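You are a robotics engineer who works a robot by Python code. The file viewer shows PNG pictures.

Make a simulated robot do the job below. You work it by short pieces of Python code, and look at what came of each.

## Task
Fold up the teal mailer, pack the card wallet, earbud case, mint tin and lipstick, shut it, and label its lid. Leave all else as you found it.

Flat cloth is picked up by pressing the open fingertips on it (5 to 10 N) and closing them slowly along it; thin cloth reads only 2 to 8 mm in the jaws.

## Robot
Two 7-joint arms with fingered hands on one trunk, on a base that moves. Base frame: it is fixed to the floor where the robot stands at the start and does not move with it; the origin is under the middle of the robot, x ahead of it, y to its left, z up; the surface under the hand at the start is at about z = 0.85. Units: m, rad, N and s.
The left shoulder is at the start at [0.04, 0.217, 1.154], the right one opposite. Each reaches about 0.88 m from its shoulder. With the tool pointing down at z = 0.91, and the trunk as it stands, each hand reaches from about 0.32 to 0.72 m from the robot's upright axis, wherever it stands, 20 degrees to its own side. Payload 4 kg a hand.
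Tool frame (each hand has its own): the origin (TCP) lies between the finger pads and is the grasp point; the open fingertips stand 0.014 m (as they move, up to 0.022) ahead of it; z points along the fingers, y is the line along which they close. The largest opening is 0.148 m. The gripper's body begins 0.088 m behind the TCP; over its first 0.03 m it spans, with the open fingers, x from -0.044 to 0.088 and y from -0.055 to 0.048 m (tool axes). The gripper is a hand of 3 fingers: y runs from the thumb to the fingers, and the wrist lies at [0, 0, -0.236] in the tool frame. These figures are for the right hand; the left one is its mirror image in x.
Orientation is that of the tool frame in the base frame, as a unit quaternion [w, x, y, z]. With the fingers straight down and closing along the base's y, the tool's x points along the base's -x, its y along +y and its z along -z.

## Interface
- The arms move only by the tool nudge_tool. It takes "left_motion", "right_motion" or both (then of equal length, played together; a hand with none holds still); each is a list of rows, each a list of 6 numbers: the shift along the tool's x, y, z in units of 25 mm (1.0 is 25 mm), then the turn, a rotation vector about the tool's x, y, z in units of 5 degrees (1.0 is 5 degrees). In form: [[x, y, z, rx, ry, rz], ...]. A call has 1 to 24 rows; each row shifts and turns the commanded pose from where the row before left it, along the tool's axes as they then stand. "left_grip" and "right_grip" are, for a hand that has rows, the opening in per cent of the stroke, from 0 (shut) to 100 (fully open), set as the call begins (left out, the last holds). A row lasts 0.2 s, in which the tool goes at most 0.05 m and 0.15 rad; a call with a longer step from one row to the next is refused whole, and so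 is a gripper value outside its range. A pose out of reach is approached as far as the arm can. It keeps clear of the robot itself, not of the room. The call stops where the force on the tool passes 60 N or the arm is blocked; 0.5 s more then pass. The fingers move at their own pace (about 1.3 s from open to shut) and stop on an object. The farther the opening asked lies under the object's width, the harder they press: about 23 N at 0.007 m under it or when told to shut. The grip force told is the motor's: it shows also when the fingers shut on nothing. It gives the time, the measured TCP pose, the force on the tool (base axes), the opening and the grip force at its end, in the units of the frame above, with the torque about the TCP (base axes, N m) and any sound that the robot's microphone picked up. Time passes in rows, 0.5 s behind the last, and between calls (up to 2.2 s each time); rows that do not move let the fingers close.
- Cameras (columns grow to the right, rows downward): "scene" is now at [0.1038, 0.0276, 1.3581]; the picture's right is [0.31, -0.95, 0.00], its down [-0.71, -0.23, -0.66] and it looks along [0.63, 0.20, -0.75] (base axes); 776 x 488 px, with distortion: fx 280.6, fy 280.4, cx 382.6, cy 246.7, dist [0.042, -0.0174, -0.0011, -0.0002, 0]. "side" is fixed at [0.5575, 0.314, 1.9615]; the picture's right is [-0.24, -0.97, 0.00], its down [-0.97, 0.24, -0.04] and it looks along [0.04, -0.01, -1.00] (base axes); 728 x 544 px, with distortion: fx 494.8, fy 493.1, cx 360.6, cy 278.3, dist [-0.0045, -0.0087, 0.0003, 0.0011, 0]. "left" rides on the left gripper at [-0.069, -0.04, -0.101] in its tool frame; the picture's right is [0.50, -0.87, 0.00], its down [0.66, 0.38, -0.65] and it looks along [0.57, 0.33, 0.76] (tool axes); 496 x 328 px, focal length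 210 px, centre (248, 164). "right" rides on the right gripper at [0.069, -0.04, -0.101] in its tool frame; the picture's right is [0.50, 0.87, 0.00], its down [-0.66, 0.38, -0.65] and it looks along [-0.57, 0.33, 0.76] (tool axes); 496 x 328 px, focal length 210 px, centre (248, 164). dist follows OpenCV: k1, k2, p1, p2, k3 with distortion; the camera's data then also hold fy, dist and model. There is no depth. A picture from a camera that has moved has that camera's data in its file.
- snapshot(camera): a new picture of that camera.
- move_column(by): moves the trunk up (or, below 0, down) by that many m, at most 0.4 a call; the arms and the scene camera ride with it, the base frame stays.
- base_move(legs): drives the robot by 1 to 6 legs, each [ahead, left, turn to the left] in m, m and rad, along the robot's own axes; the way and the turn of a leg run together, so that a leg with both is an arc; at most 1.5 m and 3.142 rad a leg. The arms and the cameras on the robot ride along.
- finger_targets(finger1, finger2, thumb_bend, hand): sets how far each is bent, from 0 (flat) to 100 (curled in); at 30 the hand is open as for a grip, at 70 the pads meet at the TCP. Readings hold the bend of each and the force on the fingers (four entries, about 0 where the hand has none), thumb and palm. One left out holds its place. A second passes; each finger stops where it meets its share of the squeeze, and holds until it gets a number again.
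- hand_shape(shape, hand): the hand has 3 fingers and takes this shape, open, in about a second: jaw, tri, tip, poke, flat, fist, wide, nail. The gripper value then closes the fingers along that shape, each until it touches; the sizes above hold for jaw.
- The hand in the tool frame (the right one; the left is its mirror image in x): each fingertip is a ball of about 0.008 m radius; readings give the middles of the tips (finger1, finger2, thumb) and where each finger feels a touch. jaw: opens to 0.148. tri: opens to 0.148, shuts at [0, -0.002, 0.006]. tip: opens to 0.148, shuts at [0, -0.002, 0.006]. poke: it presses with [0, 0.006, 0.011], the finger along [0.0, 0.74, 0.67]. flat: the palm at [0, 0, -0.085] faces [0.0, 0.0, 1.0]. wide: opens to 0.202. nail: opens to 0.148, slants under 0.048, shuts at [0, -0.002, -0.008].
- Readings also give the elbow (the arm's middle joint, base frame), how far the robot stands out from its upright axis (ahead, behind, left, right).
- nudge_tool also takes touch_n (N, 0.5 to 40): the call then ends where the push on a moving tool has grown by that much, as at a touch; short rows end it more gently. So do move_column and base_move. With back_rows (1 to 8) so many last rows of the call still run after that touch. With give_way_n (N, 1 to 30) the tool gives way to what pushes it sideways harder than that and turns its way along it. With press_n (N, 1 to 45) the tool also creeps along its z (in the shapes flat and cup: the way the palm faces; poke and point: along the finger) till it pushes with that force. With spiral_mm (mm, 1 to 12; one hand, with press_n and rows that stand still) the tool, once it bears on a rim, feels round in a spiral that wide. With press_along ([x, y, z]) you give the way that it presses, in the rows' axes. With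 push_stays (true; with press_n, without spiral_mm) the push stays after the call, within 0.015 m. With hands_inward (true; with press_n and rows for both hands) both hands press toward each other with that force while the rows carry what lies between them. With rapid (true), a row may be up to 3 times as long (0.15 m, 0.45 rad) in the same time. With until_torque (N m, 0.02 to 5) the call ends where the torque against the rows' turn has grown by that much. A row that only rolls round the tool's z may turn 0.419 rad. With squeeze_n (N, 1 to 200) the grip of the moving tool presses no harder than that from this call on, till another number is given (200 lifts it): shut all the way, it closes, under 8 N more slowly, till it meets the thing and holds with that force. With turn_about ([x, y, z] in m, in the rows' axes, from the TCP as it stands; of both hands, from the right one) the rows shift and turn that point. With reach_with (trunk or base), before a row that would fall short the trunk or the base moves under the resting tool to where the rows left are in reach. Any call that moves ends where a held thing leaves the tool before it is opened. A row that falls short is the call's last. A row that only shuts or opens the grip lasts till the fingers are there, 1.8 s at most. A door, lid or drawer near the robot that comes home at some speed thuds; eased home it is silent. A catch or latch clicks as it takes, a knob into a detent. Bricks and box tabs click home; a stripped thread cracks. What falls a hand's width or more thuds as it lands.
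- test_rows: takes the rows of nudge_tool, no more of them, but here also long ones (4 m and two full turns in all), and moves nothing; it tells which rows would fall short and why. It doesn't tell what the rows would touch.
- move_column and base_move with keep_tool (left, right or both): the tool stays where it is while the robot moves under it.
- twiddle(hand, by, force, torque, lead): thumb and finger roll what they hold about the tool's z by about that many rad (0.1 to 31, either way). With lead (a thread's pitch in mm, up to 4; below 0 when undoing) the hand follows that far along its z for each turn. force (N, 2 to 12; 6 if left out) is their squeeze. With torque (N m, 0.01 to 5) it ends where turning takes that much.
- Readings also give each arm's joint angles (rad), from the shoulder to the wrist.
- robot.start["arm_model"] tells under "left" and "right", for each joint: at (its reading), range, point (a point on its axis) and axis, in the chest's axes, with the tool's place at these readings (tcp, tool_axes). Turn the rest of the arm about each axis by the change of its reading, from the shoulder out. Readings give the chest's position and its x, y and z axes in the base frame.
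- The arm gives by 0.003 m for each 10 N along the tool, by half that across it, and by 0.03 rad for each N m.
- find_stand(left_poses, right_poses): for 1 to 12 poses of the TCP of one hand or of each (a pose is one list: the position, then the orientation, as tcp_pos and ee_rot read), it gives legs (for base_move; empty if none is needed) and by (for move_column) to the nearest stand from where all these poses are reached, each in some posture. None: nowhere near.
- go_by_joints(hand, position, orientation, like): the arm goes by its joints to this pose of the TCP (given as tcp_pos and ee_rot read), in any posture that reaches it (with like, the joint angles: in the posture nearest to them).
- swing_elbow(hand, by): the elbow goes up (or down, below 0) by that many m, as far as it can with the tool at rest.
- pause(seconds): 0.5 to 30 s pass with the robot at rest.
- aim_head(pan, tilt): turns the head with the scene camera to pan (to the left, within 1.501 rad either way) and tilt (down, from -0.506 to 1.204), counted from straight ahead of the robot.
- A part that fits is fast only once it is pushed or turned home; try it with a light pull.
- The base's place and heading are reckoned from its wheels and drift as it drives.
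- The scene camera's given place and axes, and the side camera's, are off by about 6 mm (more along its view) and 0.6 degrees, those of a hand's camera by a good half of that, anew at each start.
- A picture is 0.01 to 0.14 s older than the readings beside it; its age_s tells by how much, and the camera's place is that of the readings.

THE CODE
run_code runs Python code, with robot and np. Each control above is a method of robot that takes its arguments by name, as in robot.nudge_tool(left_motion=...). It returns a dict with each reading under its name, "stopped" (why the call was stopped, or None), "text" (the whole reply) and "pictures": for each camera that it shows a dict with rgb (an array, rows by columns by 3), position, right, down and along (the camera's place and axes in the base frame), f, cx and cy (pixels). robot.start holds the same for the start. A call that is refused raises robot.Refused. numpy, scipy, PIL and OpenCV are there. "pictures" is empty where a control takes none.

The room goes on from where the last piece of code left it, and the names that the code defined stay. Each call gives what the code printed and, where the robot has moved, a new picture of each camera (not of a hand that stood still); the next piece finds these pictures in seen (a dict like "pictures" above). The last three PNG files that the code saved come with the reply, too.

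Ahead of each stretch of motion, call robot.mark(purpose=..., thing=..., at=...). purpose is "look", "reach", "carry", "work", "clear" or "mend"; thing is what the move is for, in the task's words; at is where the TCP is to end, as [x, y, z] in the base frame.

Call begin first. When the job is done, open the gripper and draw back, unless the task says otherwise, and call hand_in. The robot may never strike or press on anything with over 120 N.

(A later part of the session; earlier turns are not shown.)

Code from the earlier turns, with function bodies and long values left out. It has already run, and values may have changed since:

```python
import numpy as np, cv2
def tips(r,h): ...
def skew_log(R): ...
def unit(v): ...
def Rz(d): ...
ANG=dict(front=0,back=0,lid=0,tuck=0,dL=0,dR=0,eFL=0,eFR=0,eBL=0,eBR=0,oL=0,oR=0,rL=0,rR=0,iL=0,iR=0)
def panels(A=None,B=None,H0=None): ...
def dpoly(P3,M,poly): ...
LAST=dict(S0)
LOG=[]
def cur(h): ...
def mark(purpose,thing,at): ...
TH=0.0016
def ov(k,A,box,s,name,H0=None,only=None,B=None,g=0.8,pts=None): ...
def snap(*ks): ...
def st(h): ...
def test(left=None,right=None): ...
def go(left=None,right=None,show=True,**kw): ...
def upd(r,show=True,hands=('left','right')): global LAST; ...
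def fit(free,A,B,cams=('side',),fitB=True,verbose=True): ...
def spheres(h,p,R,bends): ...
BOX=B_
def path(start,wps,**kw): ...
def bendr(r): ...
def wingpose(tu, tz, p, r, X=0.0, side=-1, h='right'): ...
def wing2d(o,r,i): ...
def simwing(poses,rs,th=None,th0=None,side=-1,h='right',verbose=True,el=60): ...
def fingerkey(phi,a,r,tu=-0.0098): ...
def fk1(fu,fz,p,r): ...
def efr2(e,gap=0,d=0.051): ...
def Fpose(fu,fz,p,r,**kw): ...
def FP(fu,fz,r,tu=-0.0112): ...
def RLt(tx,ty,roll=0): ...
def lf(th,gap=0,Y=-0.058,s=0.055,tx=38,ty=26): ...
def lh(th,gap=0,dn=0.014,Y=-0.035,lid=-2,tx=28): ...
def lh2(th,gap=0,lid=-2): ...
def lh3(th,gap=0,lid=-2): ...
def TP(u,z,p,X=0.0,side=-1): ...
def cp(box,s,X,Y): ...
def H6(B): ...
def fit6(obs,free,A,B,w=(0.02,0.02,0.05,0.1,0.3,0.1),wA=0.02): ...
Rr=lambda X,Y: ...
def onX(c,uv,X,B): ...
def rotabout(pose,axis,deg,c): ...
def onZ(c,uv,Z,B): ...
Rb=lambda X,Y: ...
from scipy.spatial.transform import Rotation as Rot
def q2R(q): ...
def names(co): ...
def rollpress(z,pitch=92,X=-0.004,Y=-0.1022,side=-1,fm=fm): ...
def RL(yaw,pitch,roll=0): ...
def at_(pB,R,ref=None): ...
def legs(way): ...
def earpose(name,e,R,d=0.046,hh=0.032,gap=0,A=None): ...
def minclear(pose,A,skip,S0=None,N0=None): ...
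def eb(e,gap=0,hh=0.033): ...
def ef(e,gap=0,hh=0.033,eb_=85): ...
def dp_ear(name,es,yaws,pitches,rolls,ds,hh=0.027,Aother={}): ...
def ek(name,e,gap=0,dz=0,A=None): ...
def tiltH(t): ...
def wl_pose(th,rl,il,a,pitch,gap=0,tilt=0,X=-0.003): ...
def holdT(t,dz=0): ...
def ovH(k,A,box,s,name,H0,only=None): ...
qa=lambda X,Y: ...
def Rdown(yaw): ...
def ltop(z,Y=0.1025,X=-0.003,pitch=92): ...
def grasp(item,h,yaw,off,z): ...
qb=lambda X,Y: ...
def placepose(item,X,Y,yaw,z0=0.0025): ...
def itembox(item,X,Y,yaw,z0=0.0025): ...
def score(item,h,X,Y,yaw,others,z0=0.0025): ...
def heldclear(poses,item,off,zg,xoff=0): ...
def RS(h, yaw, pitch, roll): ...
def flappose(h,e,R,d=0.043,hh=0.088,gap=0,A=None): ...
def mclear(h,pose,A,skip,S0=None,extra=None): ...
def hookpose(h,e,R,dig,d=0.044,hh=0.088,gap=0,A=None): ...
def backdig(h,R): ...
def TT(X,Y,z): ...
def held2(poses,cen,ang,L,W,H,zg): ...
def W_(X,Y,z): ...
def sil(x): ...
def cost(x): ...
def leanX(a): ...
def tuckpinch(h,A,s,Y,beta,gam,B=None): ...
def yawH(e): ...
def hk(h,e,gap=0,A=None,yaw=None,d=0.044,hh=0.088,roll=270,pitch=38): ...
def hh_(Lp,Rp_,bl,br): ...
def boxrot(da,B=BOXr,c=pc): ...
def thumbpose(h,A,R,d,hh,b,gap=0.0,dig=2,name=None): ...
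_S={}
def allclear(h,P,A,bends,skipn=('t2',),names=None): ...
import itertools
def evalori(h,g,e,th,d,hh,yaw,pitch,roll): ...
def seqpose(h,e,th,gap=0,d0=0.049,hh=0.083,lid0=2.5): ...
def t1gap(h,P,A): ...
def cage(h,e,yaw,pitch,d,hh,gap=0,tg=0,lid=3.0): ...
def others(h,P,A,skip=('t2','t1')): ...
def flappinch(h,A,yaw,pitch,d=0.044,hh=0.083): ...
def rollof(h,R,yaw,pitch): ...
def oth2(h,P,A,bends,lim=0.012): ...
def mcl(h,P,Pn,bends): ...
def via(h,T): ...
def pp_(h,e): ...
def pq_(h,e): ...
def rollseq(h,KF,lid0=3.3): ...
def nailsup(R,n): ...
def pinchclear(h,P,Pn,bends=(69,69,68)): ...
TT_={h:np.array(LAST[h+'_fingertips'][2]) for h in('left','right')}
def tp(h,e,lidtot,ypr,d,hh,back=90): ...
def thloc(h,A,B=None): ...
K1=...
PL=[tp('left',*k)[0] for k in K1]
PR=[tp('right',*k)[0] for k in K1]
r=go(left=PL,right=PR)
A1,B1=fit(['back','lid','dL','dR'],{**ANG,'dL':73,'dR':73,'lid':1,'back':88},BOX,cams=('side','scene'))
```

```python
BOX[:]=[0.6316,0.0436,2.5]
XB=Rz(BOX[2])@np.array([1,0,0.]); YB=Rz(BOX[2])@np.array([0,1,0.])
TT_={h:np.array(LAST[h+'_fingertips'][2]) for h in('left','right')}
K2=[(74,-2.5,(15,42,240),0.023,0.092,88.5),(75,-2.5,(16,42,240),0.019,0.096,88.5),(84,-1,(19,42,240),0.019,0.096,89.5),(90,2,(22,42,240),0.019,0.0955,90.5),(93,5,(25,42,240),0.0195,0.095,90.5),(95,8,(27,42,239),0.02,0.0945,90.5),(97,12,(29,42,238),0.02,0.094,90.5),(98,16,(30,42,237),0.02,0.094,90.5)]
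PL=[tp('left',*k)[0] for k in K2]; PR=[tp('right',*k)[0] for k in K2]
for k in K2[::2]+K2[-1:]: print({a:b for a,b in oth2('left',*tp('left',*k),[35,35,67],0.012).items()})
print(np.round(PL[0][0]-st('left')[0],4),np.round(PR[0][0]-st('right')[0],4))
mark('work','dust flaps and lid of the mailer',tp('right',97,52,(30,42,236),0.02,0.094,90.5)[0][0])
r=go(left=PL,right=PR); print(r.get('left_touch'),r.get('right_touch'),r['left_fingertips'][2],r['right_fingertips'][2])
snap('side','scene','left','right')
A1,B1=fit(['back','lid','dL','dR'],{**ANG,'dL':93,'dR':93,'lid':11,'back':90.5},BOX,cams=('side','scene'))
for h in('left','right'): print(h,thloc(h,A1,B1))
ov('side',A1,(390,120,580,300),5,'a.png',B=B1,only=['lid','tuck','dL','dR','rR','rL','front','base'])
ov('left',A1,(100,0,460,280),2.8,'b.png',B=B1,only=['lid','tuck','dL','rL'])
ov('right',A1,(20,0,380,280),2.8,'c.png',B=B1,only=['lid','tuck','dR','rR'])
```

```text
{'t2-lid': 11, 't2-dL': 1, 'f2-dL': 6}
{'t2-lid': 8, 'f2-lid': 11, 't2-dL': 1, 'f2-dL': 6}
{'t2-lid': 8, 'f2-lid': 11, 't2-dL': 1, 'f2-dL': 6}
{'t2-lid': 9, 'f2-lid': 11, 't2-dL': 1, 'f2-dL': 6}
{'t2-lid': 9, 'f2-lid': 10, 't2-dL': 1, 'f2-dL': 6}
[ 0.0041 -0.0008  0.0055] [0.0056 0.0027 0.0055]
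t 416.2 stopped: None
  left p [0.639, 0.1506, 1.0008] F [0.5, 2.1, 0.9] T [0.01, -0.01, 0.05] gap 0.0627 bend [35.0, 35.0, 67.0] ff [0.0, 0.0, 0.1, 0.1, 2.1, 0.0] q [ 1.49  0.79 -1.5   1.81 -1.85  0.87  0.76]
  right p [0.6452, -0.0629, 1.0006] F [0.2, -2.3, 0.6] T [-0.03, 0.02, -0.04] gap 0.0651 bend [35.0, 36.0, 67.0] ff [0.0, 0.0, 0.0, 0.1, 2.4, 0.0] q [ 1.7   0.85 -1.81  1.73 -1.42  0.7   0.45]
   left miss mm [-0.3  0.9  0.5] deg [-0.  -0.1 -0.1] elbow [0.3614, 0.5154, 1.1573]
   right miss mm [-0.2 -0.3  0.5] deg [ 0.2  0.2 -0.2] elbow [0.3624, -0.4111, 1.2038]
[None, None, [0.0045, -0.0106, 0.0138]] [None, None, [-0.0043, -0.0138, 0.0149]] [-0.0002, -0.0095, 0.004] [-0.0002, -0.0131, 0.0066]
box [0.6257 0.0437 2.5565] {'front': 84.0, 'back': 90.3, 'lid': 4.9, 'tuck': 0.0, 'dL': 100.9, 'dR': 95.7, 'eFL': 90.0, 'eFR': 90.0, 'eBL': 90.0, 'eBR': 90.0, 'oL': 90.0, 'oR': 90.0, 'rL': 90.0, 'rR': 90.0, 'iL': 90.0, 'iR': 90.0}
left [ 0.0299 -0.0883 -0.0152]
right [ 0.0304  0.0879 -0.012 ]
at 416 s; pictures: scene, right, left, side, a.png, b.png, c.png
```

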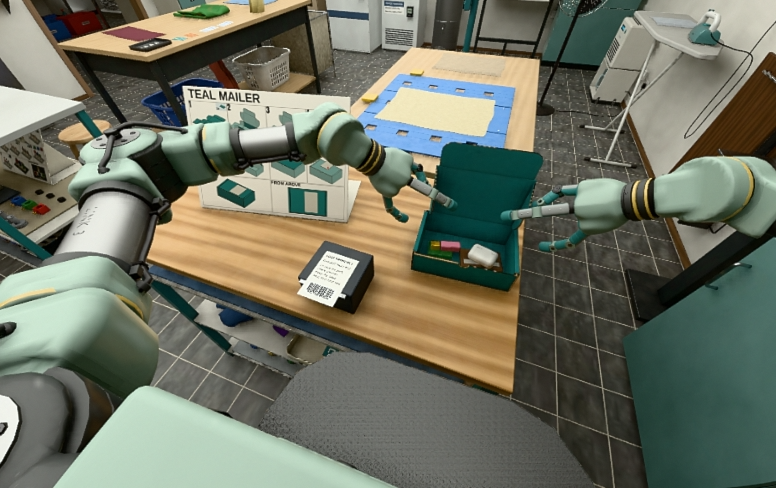

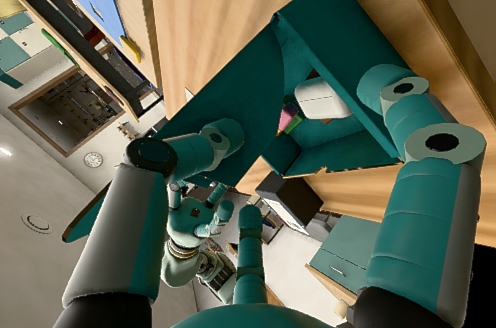

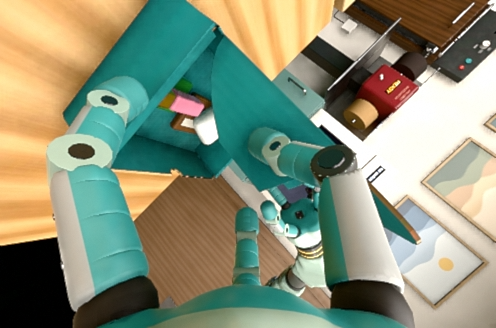

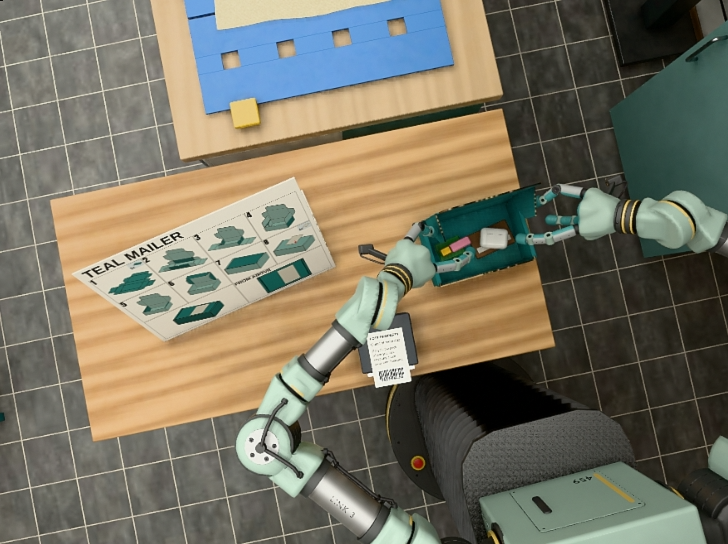

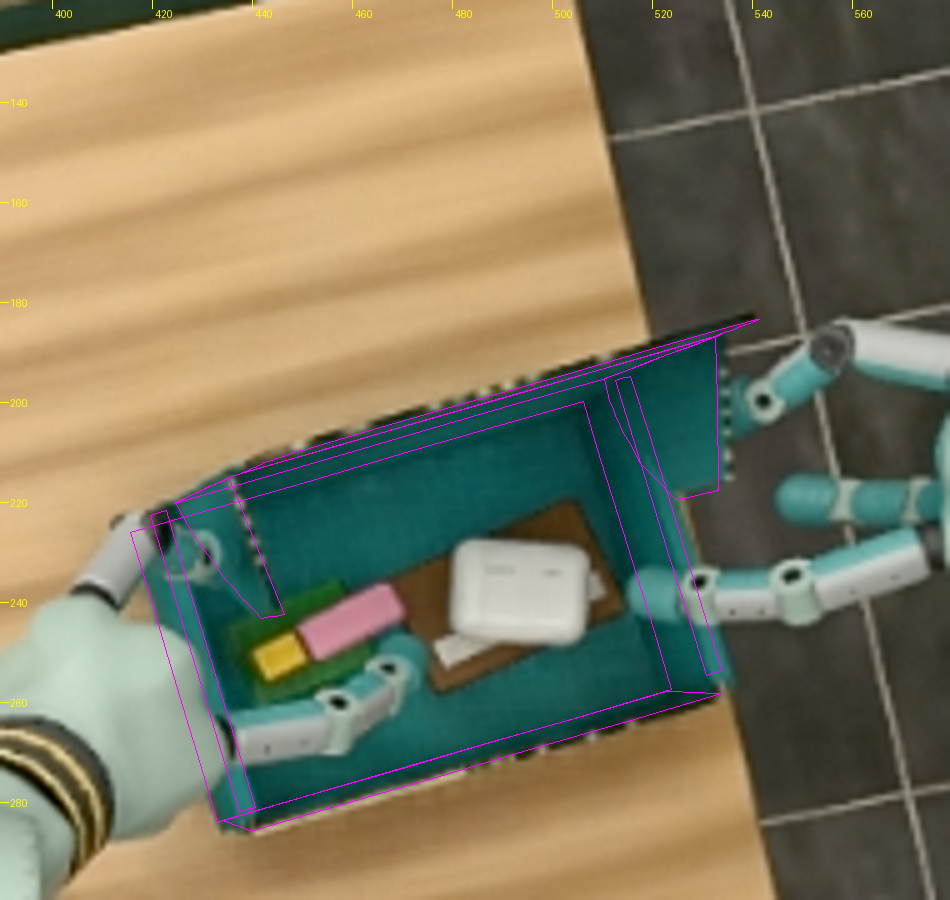

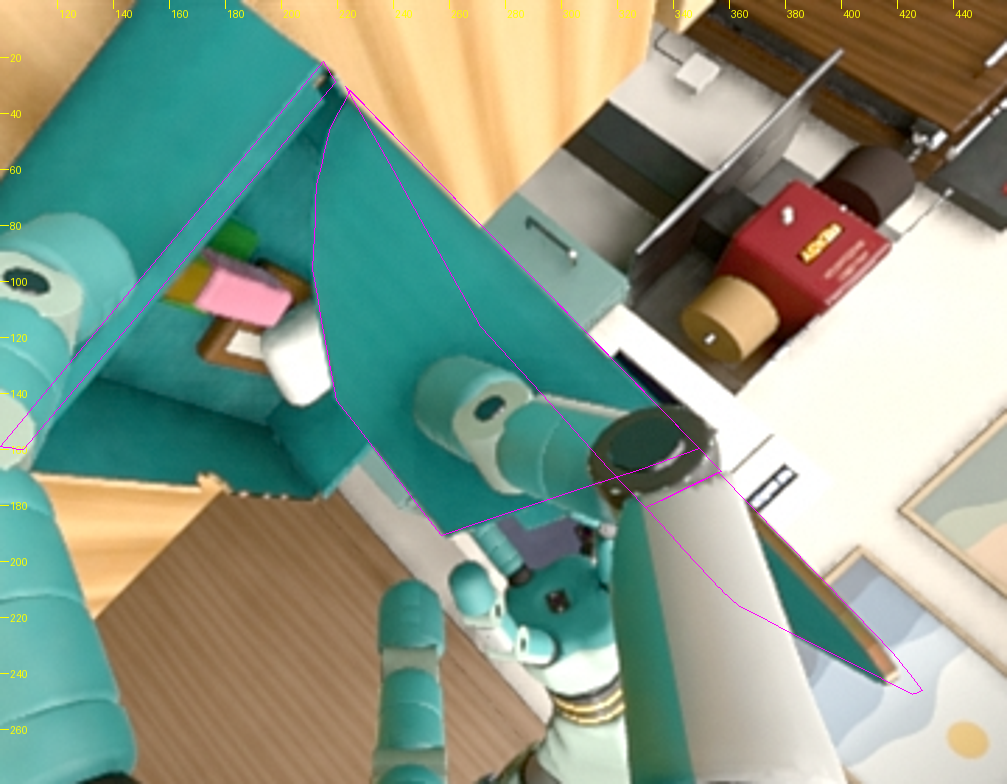

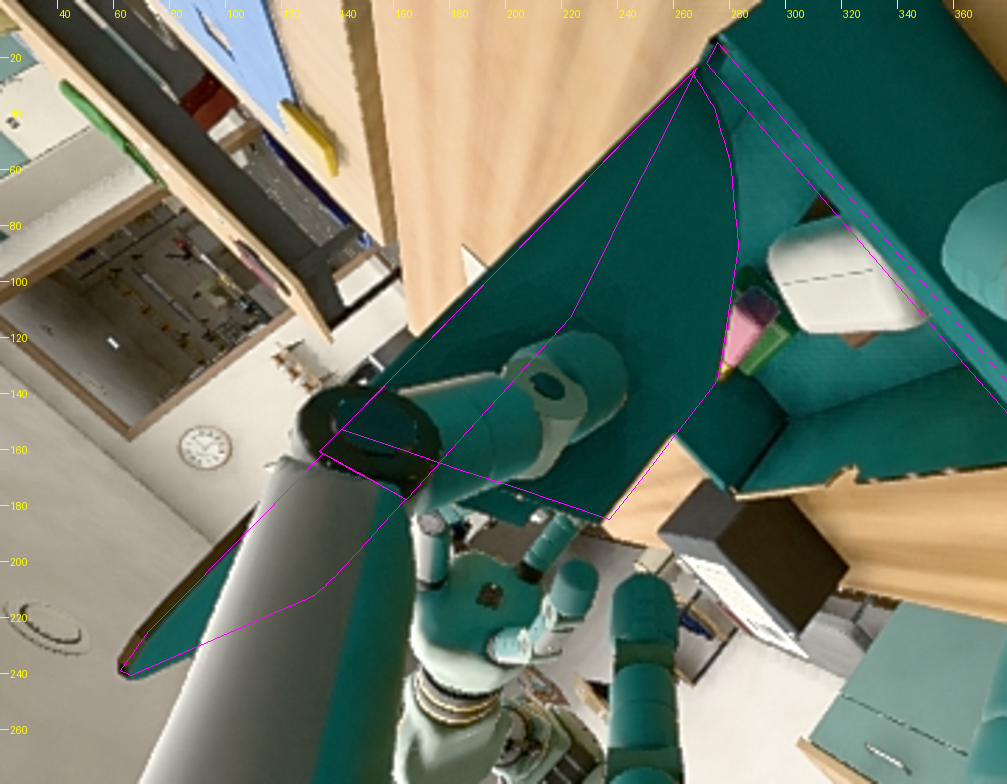

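```python
BOX[:]=[0.6257,0.0437,2.55]; ANG.update(back=90.3,lid=5)
XB=Rz(BOX[2])@np.array([1,0,0.]); YB=Rz(BOX[2])@np.array([0,1,0.])
grid=list(itertools.product(range(25,71,5),range(34,67,6),range(220,311,10)))
Rgrid=[RS('left',*g) for g in grid]; Q=Rot.from_matrix(np.array(Rgrid)).as_quat(); DD=2*np.degrees(np.arccos(np.clip(np.abs(Q@Q.T),0,1)))
tt=np.array([0,-0.0105,0.0045]); THS=[5,14,22,30,37,44,50]
Cc=[];Ns=[]
for th in THS:
    Pn=panels({'dL':92,'dR':92,'lid':th}); M=Pn['dL'][0]; c_=M[:3,3]+M[:3,:2]@np.array([0.034,-0.087])-M[:3,2]*0.0087
    Cc.append([mcl('left',(c_-R@tt,R),Pn,[35,35,68]) for R in Rgrid]); Ns.append([nailsup(R,M[:3,2]) for R in Rgrid])
Cc=np.array(Cc); Ns=np.array(Ns)
for k,th in enumerate(THS): print(th,sorted([(round(1000*Cc[k,i]),float(round(1000*Ns[k,i],1)),grid[i]) for i in range(len(grid)) if Ns[k,i]<0.0058 and grid[i][0]<=65],reverse=True)[:9])
```

```text
5 [(29, 5.8, (55, 64, 250)), (29, 5.5, (65, 58, 240)), (28, 5.2, (65, 64, 240)), (27, 5.8, (65, 52, 240)), (25, 5.7, (60, 52, 250)), (23, 5.5, (60, 58, 250)), (22, 5.7, (50, 64, 260)), (22, 5.1, (60, 64, 250)), (20, 5.2, (65, 46, 250))]
14 [(26, 5.5, (65, 58, 240)), (22, 5.7, (55, 64, 250)), (21, 5.2, (65, 64, 240)), (20, 5.7, (65, 52, 240)), (20, 5.4, (60, 58, 250)), (19, 5.7, (60, 52, 250)), (19, 5.6, (50, 64, 260)), (19, 5.1, (60, 64, 250)), (15, 5.0, (65, 52, 250))]
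22 [(19, 5.4, (65, 58, 240)), (17, 5.4, (60, 58, 250)), (13, 5.7, (65, 52, 240)), (11, 5.7, (60, 52, 250)), (11, 5.7, (55, 64, 250)), (11, 4.7, (65, 58, 250)), (10, 5.8, (60, 64, 240)), (10, 5.6, (55, 52, 260)), (10, 5.3, (55, 58, 260))]
30 [(9, 5.4, (65, 58, 240)), (8, 5.4, (60, 58, 250)), (8, 5.0, (50, 34, 310)), (8, 4.8, (55, 34, 310)), (8, 4.5, (60, 34, 310)), (8, 3.9, (35, 58, 310)), (8, 3.2, (40, 58, 310)), (7, 5.4, (40, 34, 310)), (7, 5.4, (35, 40, 310))]
37 [(15, 4.4, (35, 52, 310)), (15, 3.7, (40, 52, 310)), (14, 5.7, (35, 34, 310)), (14, 5.7, (30, 46, 310)), (14, 5.4, (40, 34, 310)), (14, 5.3, (35, 40, 310)), (14, 5.2, (45, 34, 310)), (14, 5.0, (50, 34, 310)), (14, 4.9, (35, 46, 310))]
44 [(18, 4.9, (35, 46, 310)), (17, 5.6, (30, 46, 310)), (17, 5.3, (35, 40, 310)), (17, 4.4, (60, 34, 310)), (17, 4.1, (40, 46, 310)), (16, 4.5, (40, 40, 310)), (16, 4.4, (35, 52, 310)), (16, 3.6, (45, 46, 310)), (15, 5.6, (35, 34, 310))]
50 [(15, 5.1, (30, 52, 310)), (14, 5.6, (30, 46, 310)), (14, 4.3, (35, 52, 310)), (12, 5.7, (25, 52, 310)), (12, 4.8, (35, 46, 310)), (12, 3.6, (40, 52, 310)), (11, 5.3, (35, 40, 310)), (11, 5.2, (35, 52, 300)), (11, 4.5, (30, 58, 310))]
at 416 s; pictures: none, as the robot has not moved
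```

```python
TT_={h:np.array(LAST[h+'_fingertips'][2]) for h in('left','right')}
K3=[(95,5,(35,45,239),0.0305,0.088,90.3),(94,5,(41,48,242),0.031,0.088,90.3),(92,4.5,(47,51,245),0.032,0.088,90.3),(90,4.5,(53,54,248),0.033,0.088,90.3),(89,4.5,(58,57,250),0.034,0.088,90.3)]
PL=[tp('left',*k)[0] for k in K3]; PR=[tp('right',*k)[0] for k in K3]
PL=[(p+YB*0.0005,R) for p,R in PL]; PR=[(p+YB*0.0005,R) for p,R in PR]
for k in K3[::2]: print({a:b for a,b in oth2('left',*tp('left',*k),[35,35,67],0.02).items()})
print(np.round(PL[0][0]-st('left')[0],4),np.round(PR[0][0]-st('right')[0],4))
K4=[(89,8,(58,57,250),0.034,0.0865,90.5),(90,11,(58,57,250),0.034,0.086,90.5),(92,14,(58,57,250),0.0335,0.0855,90.5),(93,17,(58,57,250),0.033,0.0855,90.5)]
QL=[tp('left',*k)[0] for k in K4]; QR=[tp('right',*k)[0] for k in K4]
ok=test(left=PL+QL,right=PR+QR); print(ok,[round(np.degrees(np.linalg.norm(skew_log(a[1].T@b[1]))),1) for a,b in zip([st('left')]+PL[:-1],PL)])
if ok:
    r=go(left=PL,right=PR); print(r.get('left_touch'),r.get('right_touch'),r['left_fingertips'][2],r['right_fingertips'][2])
```

```text
{'t2-lid': 19, 't2-dL': 1, 'f2-dL': 6}
{'t2-dL': 1, 'f2-dL': 5}
{'t2-dL': 1, 'f2-dL': 5}
[ 0.0005 -0.0008  0.0005] [0.0001 0.002  0.0013]
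True [np.float64(7.3), np.float64(8.9), np.float64(9.0), np.float64(9.1), np.float64(7.4)]
Traceback (most recent call last):
  File "code283", line 11, in <module>
    r=go(left=PL,right=PR); print(r.get('left_touch'),r.get('right_touch'),r['left_fingertips'][2],r['right_fingertips'][2])
  File "code31", line 23, in go
    r=upd(robot.nudge_tool(**kw),show,[h for h,m in(('left',left),('right',right)) if m])
          ~~~~~~~~~~~~~~~~^^^^^^
Refused: row 2 steps farther than a row can; nothing moved
at 416 s; pictures: scene, side
```

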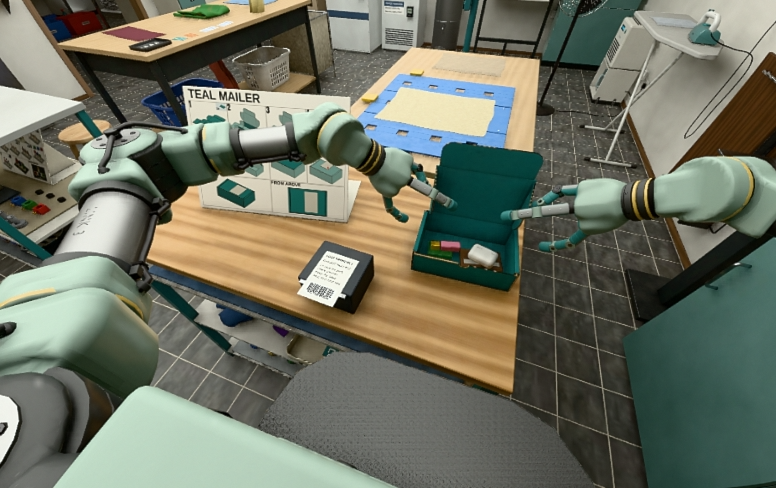

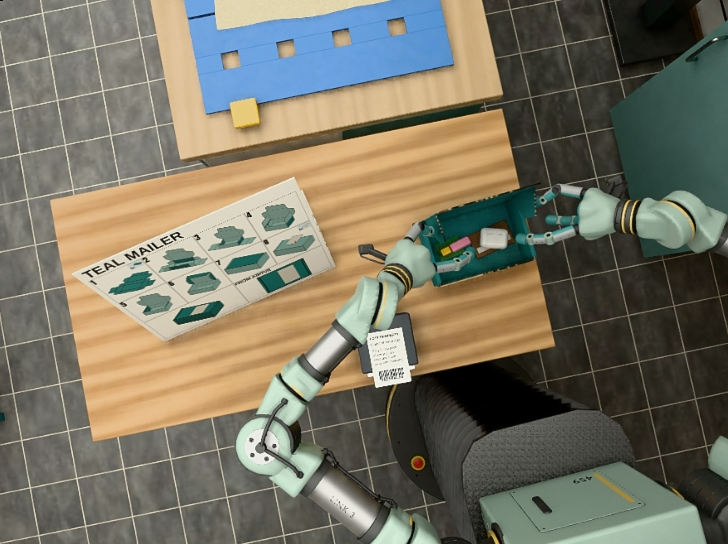

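```python
r=go(left=path(st('left'),PL,n=7,ease=False),right=path(st('right'),PR,n=7,ease=False)); print(r.get('left_touch'),r.get('right_touch'),r['left_fingertips'][2],r['right_fingertips'][2])
snap('side','scene','left','right')
A1,B1=fit(['back','lid','dL','dR'],{**ANG,'dL':90,'dR':90,'lid':4,'back':90.3},BOX,cams=('side','scene'))
for h in('left','right'): print(h,thloc(h,A1,B1))
ov('side',A1,(390,120,580,300),5,'a.png',B=B1,only=['lid','tuck','dL','dR','rR','rL','front','base'])
ov('left',A1,(100,0,460,280),2.8,'b.png',B=B1,only=['lid','tuck','dL','rL'])
ov('right',A1,(20,0,380,280),2.8,'c.png',B=B1,only=['lid','tuck','dR','rR'])
```

```text
t 418.3 stopped: None
  left p [0.6376, 0.1456, 1.0041] F [0.5, 0.2, -0.2] T [-0.01, 0.0, 0.0] gap 0.0632 bend [35.0, 35.0, 67.0] ff [0.1, 0.1, 0.0, 0.0, 0.9, 0.0] q [ 1.64  0.61 -1.58  1.86 -2.3   1.37  1.64]
  right p [0.6441, -0.0539, 1.0051] F [0.9, -1.9, -0.9] T [0.04, 0.01, 0.05] gap 0.0652 bend [35.0, 36.0, 67.0] ff [0.0, 0.0, 0.0, 0.1, 1.2, 0.1] q [ 1.92  0.65 -1.99  1.85 -1.99  0.98  1.68]
   left miss mm [-2.3  0.9  0.5] deg [-0.1  0.2  0.1] elbow [0.4021, 0.4621, 1.1979]
   right miss mm [-0.6 -0.4  0.2] deg [ 0.   0.2 -0. ] elbow [0.3919, -0.3581, 1.2721]
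[None, None, [0.0045, -0.0061, 0.0073]] [None, None, [-0.0052, -0.0081, 0.0081]] [0.0003, -0.0105, 0.0049] [-0.0002, -0.0131, 0.0066]
box [0.6246 0.0441 2.9428] {'front': 84.0, 'back': 90.6, 'lid': -0.1, 'tuck': 0.0, 'dL': 88.8, 'dR': 91.5, 'eFL': 90.0, 'eFR': 90.0, 'eBL': 90.0, 'eBR': 90.0, 'oL': 90.0, 'oR': 90.0, 'rL': 90.0, 'rR': 90.0, 'iL': 90.0, 'iR': 90.0}
left [ 0.0389 -0.0856 -0.0095]
right [ 0.0396  0.0856 -0.0109]
at 418 s; pictures: scene, right, left, side, a.png, b.png, c.png
```

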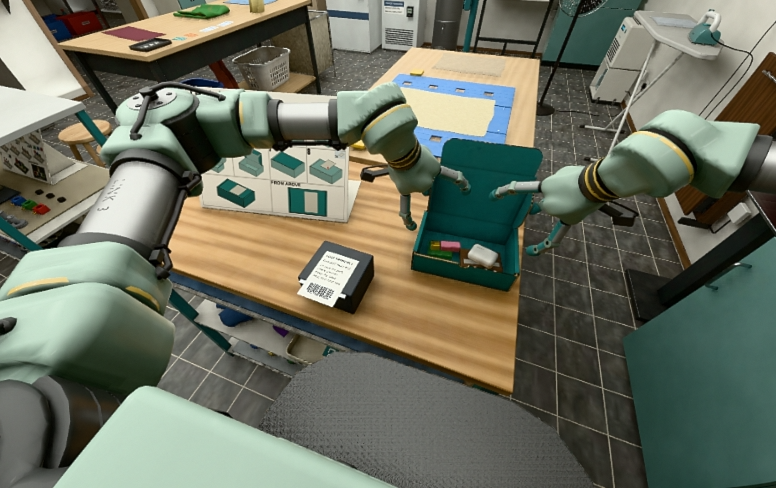

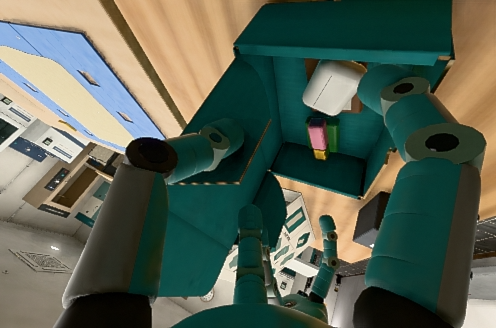

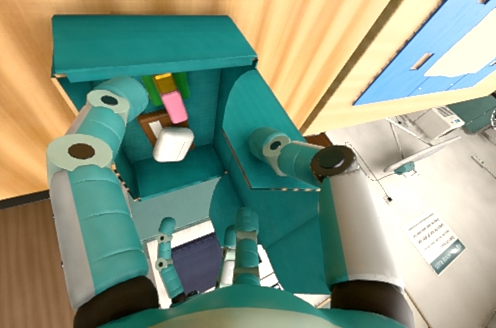

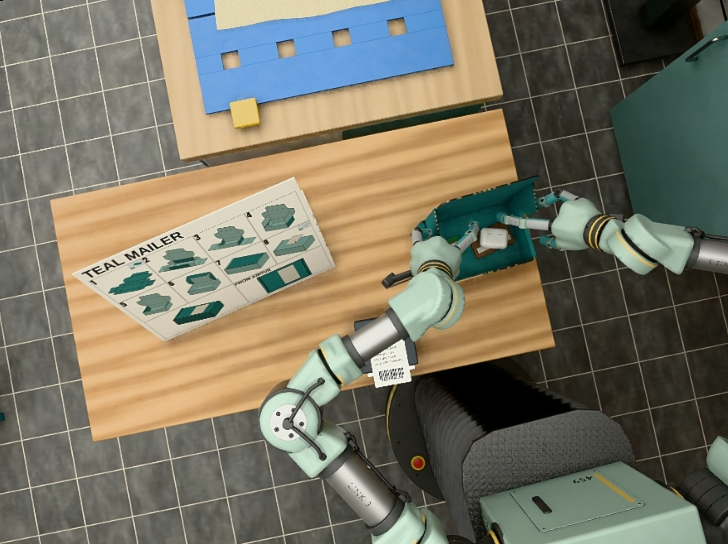

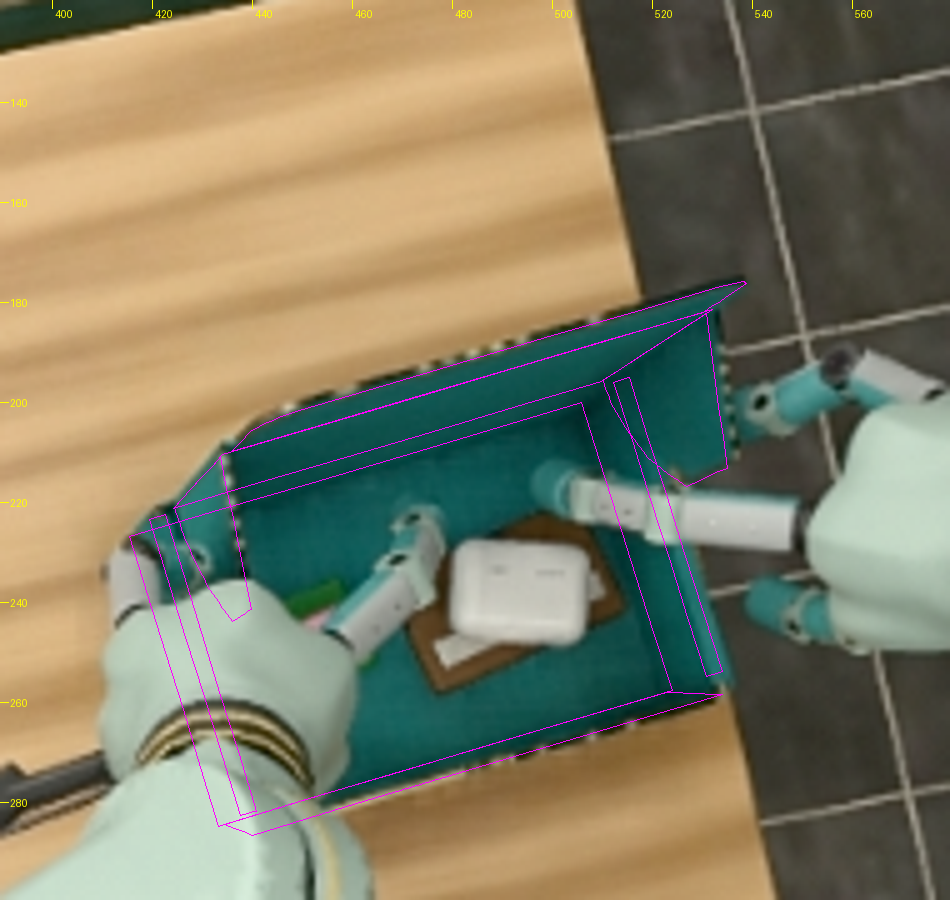

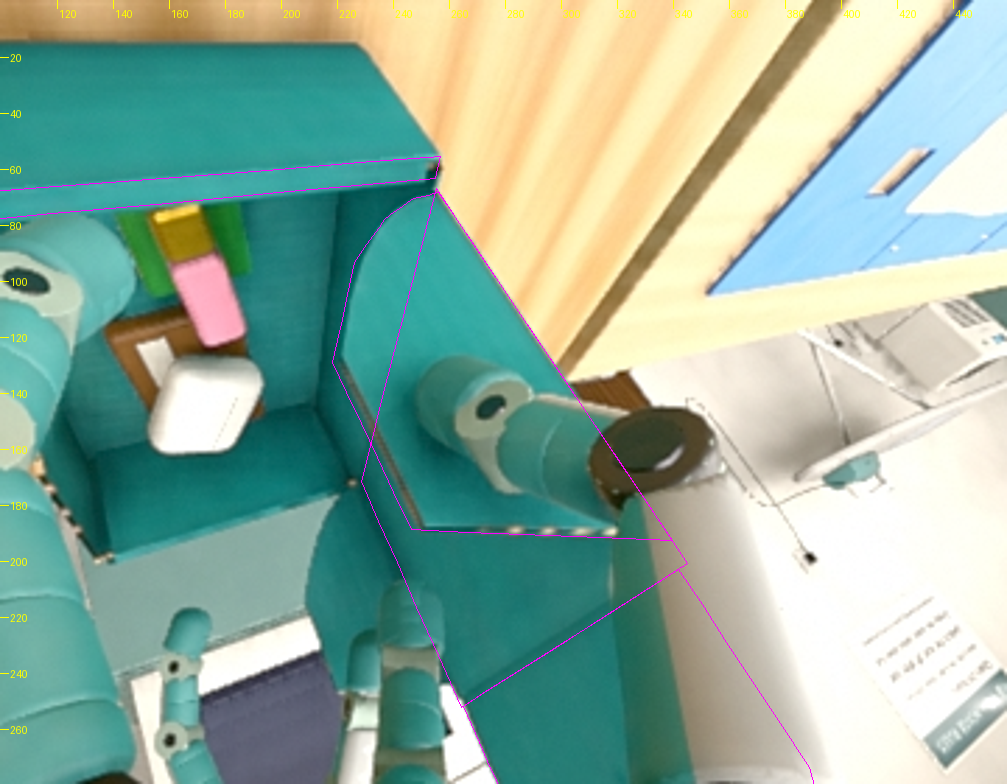

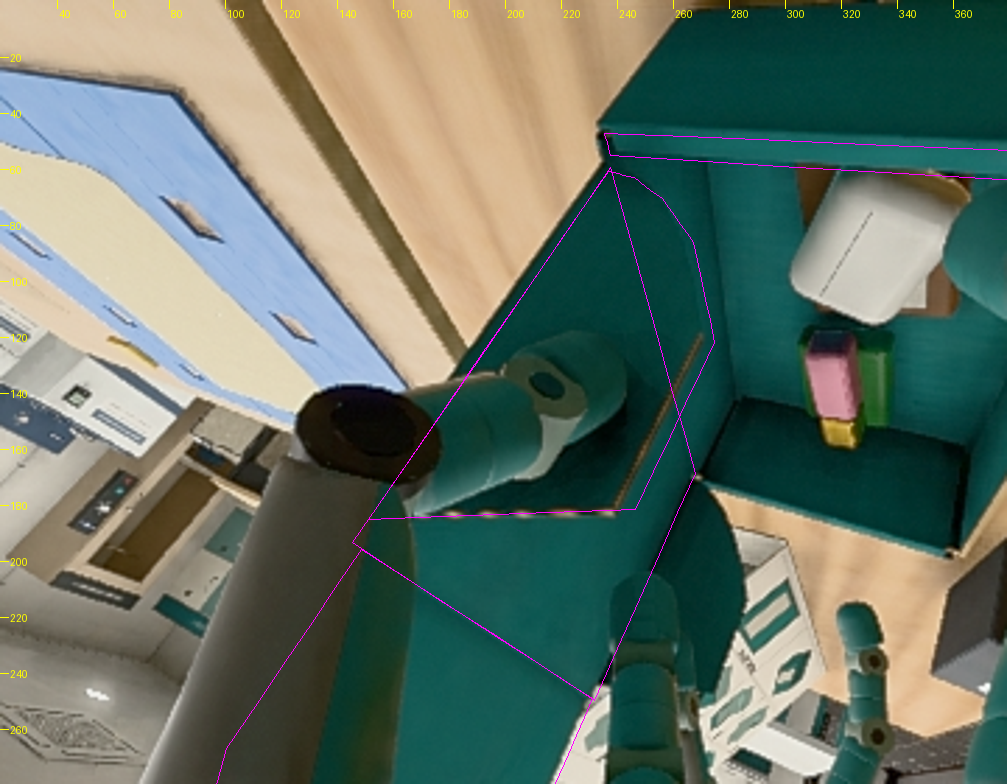

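```python
BOX[:]=[0.625,0.0440,2.7]; ANG.update(back=90.4,lid=0)
XB=Rz(BOX[2])@np.array([1,0,0.]); YB=Rz(BOX[2])@np.array([0,1,0.])
def mcl2(h,P,Pn,bends):
    key=(h,tuple(bends))
    if key not in _S: _S[key]=spheres(h,np.zeros(3),np.eye(3),list(bends))
    S0,N0=_S[key]; X=P[0]+S0[:,:3]@P[1].T; s='L' if h=='left' else 'R'; pin=np.isin(N0,('f2','t2','f1','t1')); lk=np.isin(N0,('f2','f1')); o=(0.03,None)
    for n in('lid','tuck','d'+s,'o'+s,'r'+s,'front'):
        dd=dpoly(X,*Pn[n])-S0[:,3]-TH/2
        if n=='d'+s:
            if dd[lk].min()<-0.002: return (-0.01,'link')
            dd=np.where(pin,9,dd)
        i=dd.argmin()
        if dd[i]<o[0]: o=(dd[i],N0[i]+'-'+n)
    return o
grid=list(itertools.product(range(45,76,5),range(22,61,6),range(230,291,10)))
Rgrid=[RS('left',*g) for g in grid]; want=unit(np.array([0.5,0.866,0.]))
for th in(0,15,25,33,40,46):
    Pn=panels({'dL':92,'dR':92,'lid':th}); M=Pn['dL'][0]; c_=M[:3,3]+M[:3,:2]@np.array([0.039,-0.0856])-M[:3,2]*0.008; L=[]
    for g,R in zip(grid,Rgrid):
        ang=np.degrees(np.arccos((R.T@M[:3,2])@want))
        if ang>33: continue
        o=mcl2('left',(c_-R@tt,R),Pn,[35,68,68]); L.append((round(o[0]*1000),round(ang),g,o[1]))
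    L.sort(reverse=True); R=RS('left',58,57,250)
    print(th,'now',mcl2('left',(c_-R@tt,R),Pn,[35,68,68]),[l for l in L if l[2][0]<=65][:7])
```

```text
0 now (np.float64(0.02928275683314131), 't2-lid') [(30, 33, (45, 46, 290), 't2-lid'), (30, 30, (60, 40, 280), 't2-lid'), (30, 28, (45, 52, 290), 't2-lid'), (30, 27, (55, 46, 280), 't2-lid'), (30, 25, (50, 52, 280), 't2-lid'), (30, 24, (55, 52, 280), 't2-lid'), (30, 23, (45, 58, 280), 't2-lid')]
15 now (np.float64(0.020953431928836176), 't0-oL') [(28, 32, (60, 34, 280), 't1-lid'), (28, 30, (55, 40, 280), 'f1-lid'), (27, 32, (65, 34, 280), 't1-lid'), (27, 28, (50, 46, 280), 'f1-lid'), (27, 25, (45, 58, 270), 't0-rL'), (27, 22, (50, 58, 270), 't0-rL'), (26, 32, (50, 40, 280), 't0-rL')]
25 now (np.float64(0.010187742842343169), 't0-oL') [(17, 32, (60, 58, 240), 't0-oL'), (16, 29, (65, 40, 280), 't0-front'), (16, 25, (45, 58, 270), 't0-oL'), (16, 21, (50, 58, 270), 'f1-tuck'), (15, 31, (65, 34, 280), 'f0-front'), (15, 31, (45, 58, 260), 't0-oL'), (15, 26, (45, 52, 280), 'f1-tuck')]
33 now (np.float64(0.004528591424409799), 't0-oL') [(9, 32, (60, 58, 240), 'palm-tuck'), (9, 31, (45, 58, 260), 't0-oL'), (8, 32, (60, 52, 240), 't0-oL'), (8, 28, (55, 58, 250), 't0-oL'), (7, 27, (65, 58, 240), 'palm-tuck'), (6, 26, (50, 58, 260), 't0-front'), (6, 25, (45, 58, 270), 'f1-tuck')]
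40 now (np.float64(0.0005739259656610838), 'palm-tuck') [(9, 32, (60, 52, 240), 't0-oL'), (6, 32, (60, 46, 240), 't0-oL'), (5, 33, (65, 28, 230), 't0-oL'), (5, 27, (65, 52, 240), 't0-oL'), (4, 29, (55, 52, 250), 't0-front'), (3, 32, (45, 52, 260), 't0-front'), (2, 32, (65, 22, 230), 't0-oL')]
46 now (np.float64(-0.004285602161004564), 'f1-tuck') [(6, 31, (60, 46, 240), 't0-oL'), (5, 33, (65, 28, 230), 't0-oL'), (5, 29, (55, 52, 250), 'f1-tuck'), (3, 26, (65, 46, 240), 't0-oL'), (2, 32, (65, 22, 230), 't0-oL'), (2, 31, (60, 52, 240), 'palm-tuck'), (2, 31, (60, 40, 240), 't0-oL')]
at 418 s; pictures: none, as the robot has not moved
```

```python
for h,b in(('left',70),('right',71)):
    r=upd(robot.finger_targets(finger2=b,hand=h)); print(r[h+'_fingertips'],r.get(h+'_touch'))
```

```text
t 419.7 stopped: None
  left p [0.6372, 0.1453, 1.004] F [0.1, 0.9, 0.0] T [-0.01, 0.02, 0.0] gap 0.0631 bend [35.0, 50.0, 67.0] ff [0.0, 0.0, 0.0, 0.1, 1.4, 0.0] q [ 1.64  0.61 -1.58  1.86 -2.31  1.37  1.64]
  right p [0.6441, -0.0539, 1.005] F [0.2, -0.9, -1.3] T [0.0, 0.01, -0.05] gap 0.0652 bend [35.0, 36.0, 67.0] ff [0.0, 0.0, 0.0, 0.0, 1.3, 0.1] q [ 1.92  0.65 -1.99  1.85 -1.99  0.98  1.68]
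[[-0.0622, 0.0365, 0.0065], [0.0385, 0.0219, 0.011], [0.0003, -0.0105, 0.0049]] [None, None, [0.0046, -0.0051, 0.007]]
t 421.2 stopped: None
  left p [0.6372, 0.1453, 1.004] F [0.1, 1.3, -0.3] T [0.01, 0.03, 0.01] gap 0.0631 bend [35.0, 68.0, 67.0] ff [0.1, 0.1, 0.0, 0.0, 1.3, 0.0] q [ 1.64  0.61 -1.58  1.86 -2.31  1.37  1.64]
  right p [0.6441, -0.0538, 1.005] F [-0.5, -0.4, -0.1] T [-0.01, 0.02, -0.04] gap 0.0652 bend [35.0, 53.0, 67.0] ff [0.0, 0.0, 0.0, 0.0, 1.4, 0.0] q [ 1.92  0.65 -1.99  1.85 -1.99  0.98  1.68]
[[0.0626, 0.0358, 0.0067], [-0.0322, 0.0182, 0.0095], [-0.0002, -0.0131, 0.0066]] [None, None, [-0.0054, -0.0093, 0.0078]]
at 421 s; pictures: scene, side
```

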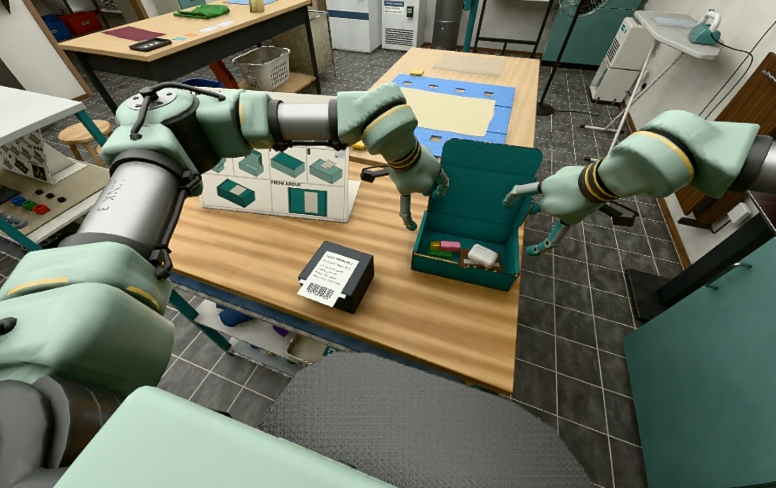

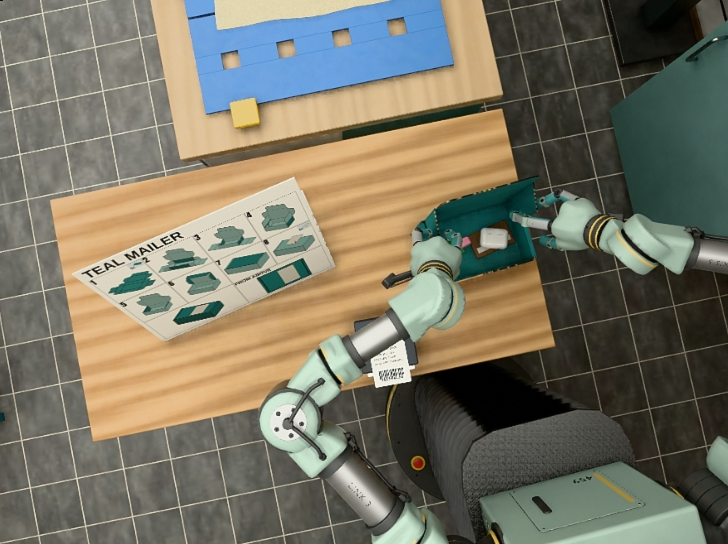

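```python
for e in (86,88,90): print(e,[thloc(h,{'dL':e,'dR':e}) for h in('left','right')])
pL,RLc=st('left'); pR,RRc=st('right')
r=go(left=path(st('left'),[(pL-YB*0.0035,RLc)],n=6),right=path(st('right'),[(pR+YB*0.004,RRc)],n=6))
for h in('left','right'): print(r[h+'_fingertips'],r.get(h+'_touch'))
```

```text
86 [array([ 0.0409, -0.0855, -0.0074]), array([ 0.0407,  0.0854, -0.0067])]
88 [array([ 0.0406, -0.0855, -0.0088]), array([ 0.0405,  0.0854, -0.0081])]
90 [array([ 0.0403, -0.0855, -0.0103]), array([ 0.0402,  0.0854, -0.0095])]
t 423.0 stopped: None
  left p [0.6388, 0.1417, 1.0037] F [0.3, 2.2, 1.0] T [0.0, -0.02, 0.04] gap 0.0634 bend [35.0, 70.0, 67.0] ff [0.0, 2.4, 0.0, 0.0, 4.5, 0.0] q [ 1.64  0.6  -1.58  1.86 -2.31  1.37  1.65]
  right p [0.6455, -0.051, 1.0051] F [-0.4, -1.5, 0.6] T [-0.03, 0.01, -0.06] gap 0.0653 bend [35.0, 70.0, 67.0] ff [0.1, 2.8, 0.0, 0.0, 4.8, 0.1] q [ 1.92  0.65 -1.98  1.85 -1.99  0.98  1.68]
   left miss mm [-1.   0.1  0.3] deg [-0.   0.2  0.1] elbow [0.4034, 0.4555, 1.1991]
   right miss mm [ 0.4 -1.6  0.4] deg [-0.   0.3 -0. ] elbow [0.3929, -0.355, 1.2722]
[[-0.0622, 0.0365, 0.0065], [0.0067, 0.0037, 0.0068], [0.0003, -0.0105, 0.0049]] [None, [0.0032, -0.0001, 0.0047], [0.0035, -0.0078, 0.0072]]
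[[0.0626, 0.0358, 0.0067], [-0.0073, 0.005, 0.005], [-0.0002, -0.0135, 0.0056]] [None, [-0.0022, -0.0005, 0.0033], [-0.0047, -0.0104, 0.008]]
at 423 s; pictures: scene, right, left, side
```

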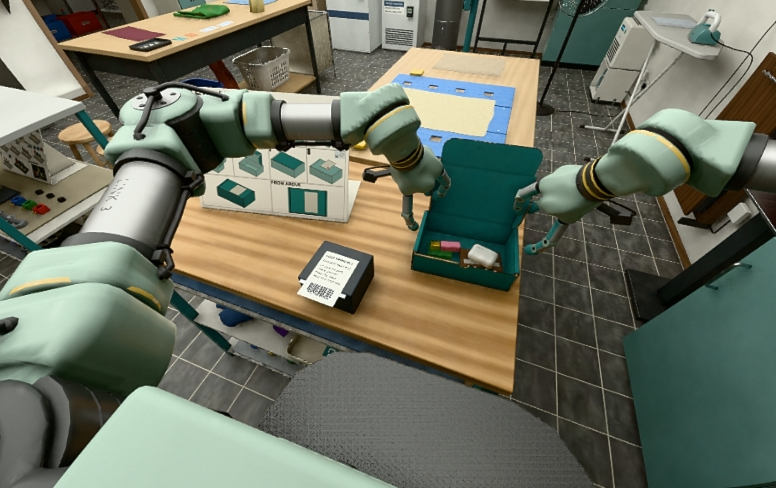

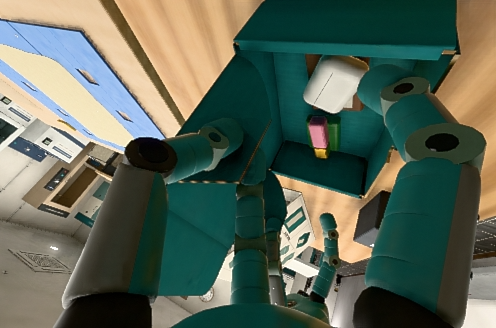

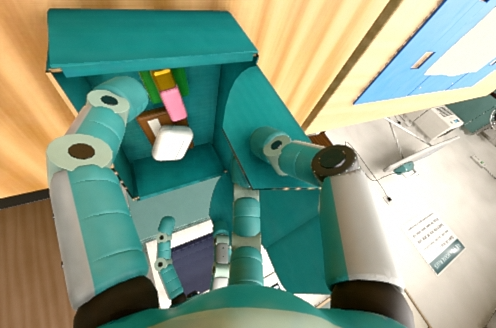

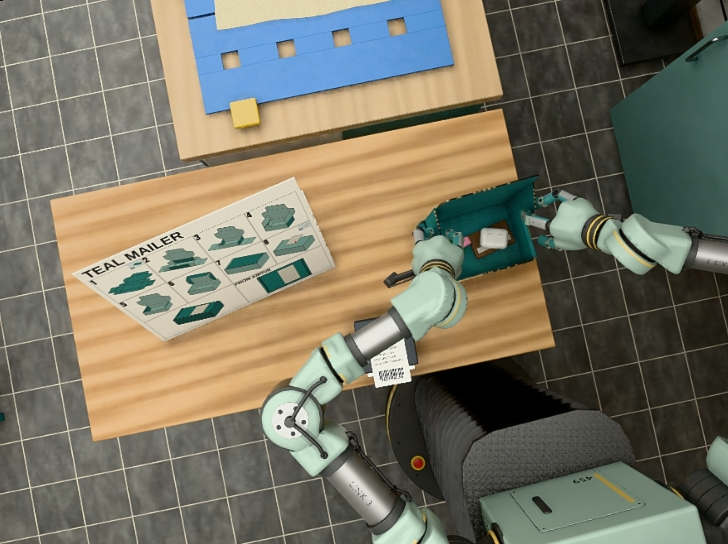

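```python
TT_={h:np.array(LAST[h+'_fingertips'][2]) for h in('left','right')}
def tq(h,e,lidtot,ypr,d,hh,back=90.5,off=0.0085,dz=0):
    name='dR' if h=='right' else 'dL'; s=1 if h=='right' else -1
    A={'dL':e,'dR':e,'back':back,'lid':lidtot+90-back}; M=panels(A)[name][0]; R=RS(h,*ypr)
    return (M[:3,3]+M[:3,:3]@np.array([d,s*hh,-off])-R@TT_[h]+[0,0,dz],R),A
print([thloc(h,{'dL':93,'dR':93}) for h in('left','right')])
K4=[(93.5,2,(58,57,250),-0.001),(94,5,(58,57,250),-0.002),(94,8,(58,56.5,249),-0.0025),(95,12,(59,56,248),-0.0025),(95,16,(59,55.5,246),-0.002),(95,20,(60,55,245),-0.002),(95,24,(60,54,243),-0.0015)]
QL=[tq('left',e,t,y,0.039,0.0855,dz=dz)[0] for e,t,y,dz in K4]; QR=[tq('right',e,t,y,0.039,0.0855,dz=dz)[0] for e,t,y,dz in K4]
print(np.round(QL[0][0]-st('left')[0],4),np.round(QR[0][0]-st('right')[0],4),mcl2('left',QL[-1],panels({'dL':95,'lid':24}),[35,68,68]))
r=go(left=QL,right=QR)
for h in('left','right'): print(r[h+'_fingertips'],r.get(h+'_touch'))
snap('side','scene','left','right')
A1,B1=fit(['back','lid'],{**ANG,'dL':95,'dR':95,'lid':22,'back':90.5},BOX,cams=('side','scene'))
for h in('left','right'): print(h,thloc(h,A1,B1))
ov('scene',A1,(400,120,580,300),5,'a.png',B=B1,only=['lid','tuck','dL','dR','rR','rL','front'])
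ov('left',A1,(40,0,400,280),2.8,'b.png',B=B1,only=['lid','tuck','dL','rL'])
ov('right',A1,(100,0,460,280),2.8,'c.png',B=B1,only=['lid','tuck','dR','rR'])
```

```text
[array([ 0.0385, -0.0851, -0.0086]), array([ 0.0383,  0.0864, -0.0094])]
[-0.0039 -0.0003 -0.0018] [-0.0035 -0.0003 -0.0026] (np.float64(0.009325808826674544), 't0-oL')
t 425.0 stopped: None
  left p [0.6062, 0.1397, 0.9771] F [-0.8, 2.2, 1.7] T [-0.04, -0.01, 0.09] gap 0.0636 bend [35.0, 70.0, 67.0] ff [0.0, 2.9, 0.0, 0.0, 5.0, 0.0] q [ 1.58  0.64 -1.64  2.04 -2.51  1.35  1.77]
  right p [0.6113, -0.0514, 0.9799] F [0.1, -2.4, 2.9] T [-0.03, -0.02, -0.13] gap 0.0663 bend [35.0, 70.0, 67.0] ff [0.0, 4.8, 0.0, 0.1, 7.8, 0.0] q [ 1.86  0.7  -2.03  2.04 -2.3   0.96  1.87]
   left miss mm [-0.6  0.4 -1.2] deg [-0.2 -0.   0.4] elbow [0.3966, 0.4685, 1.1867]
   right miss mm [-1.9 -0.3  1.8] deg [ 0.1  0.  -0. ] elbow [0.3875, -0.3749, 1.2619]
[[-0.0622, 0.0365, 0.0065], [0.008, 0.0039, 0.0061], [0.0003, -0.0121, 0.0053]] [None, [0.0036, 0.0012, 0.0032], [0.0055, -0.0089, 0.0076]]
[[0.0626, 0.0358, 0.0067], [-0.0069, 0.0028, 0.0061], [-0.0004, -0.0145, 0.0076]] [None, [-0.0018, 0.0002, 0.0048], [-0.0045, -0.0133, 0.01]]
box [0.6248 0.0435 2.6804] {'front': 84.0, 'back': 92.3, 'lid': 21.6, 'tuck': 0.0, 'dL': 95.0, 'dR': 95.0, 'eFL': 90.0, 'eFR': 90.0, 'eBL': 90.0, 'eBR': 90.0, 'oL': 90.0, 'oR': 90.0, 'rL': 90.0, 'rR': 90.0, 'iL': 90.0, 'iR': 90.0}
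left [ 0.0374 -0.0819 -0.0102]
right [ 0.0376  0.0837 -0.0079]
at 425 s; pictures: scene, right, left, side, a.png, b.png, c.png
```

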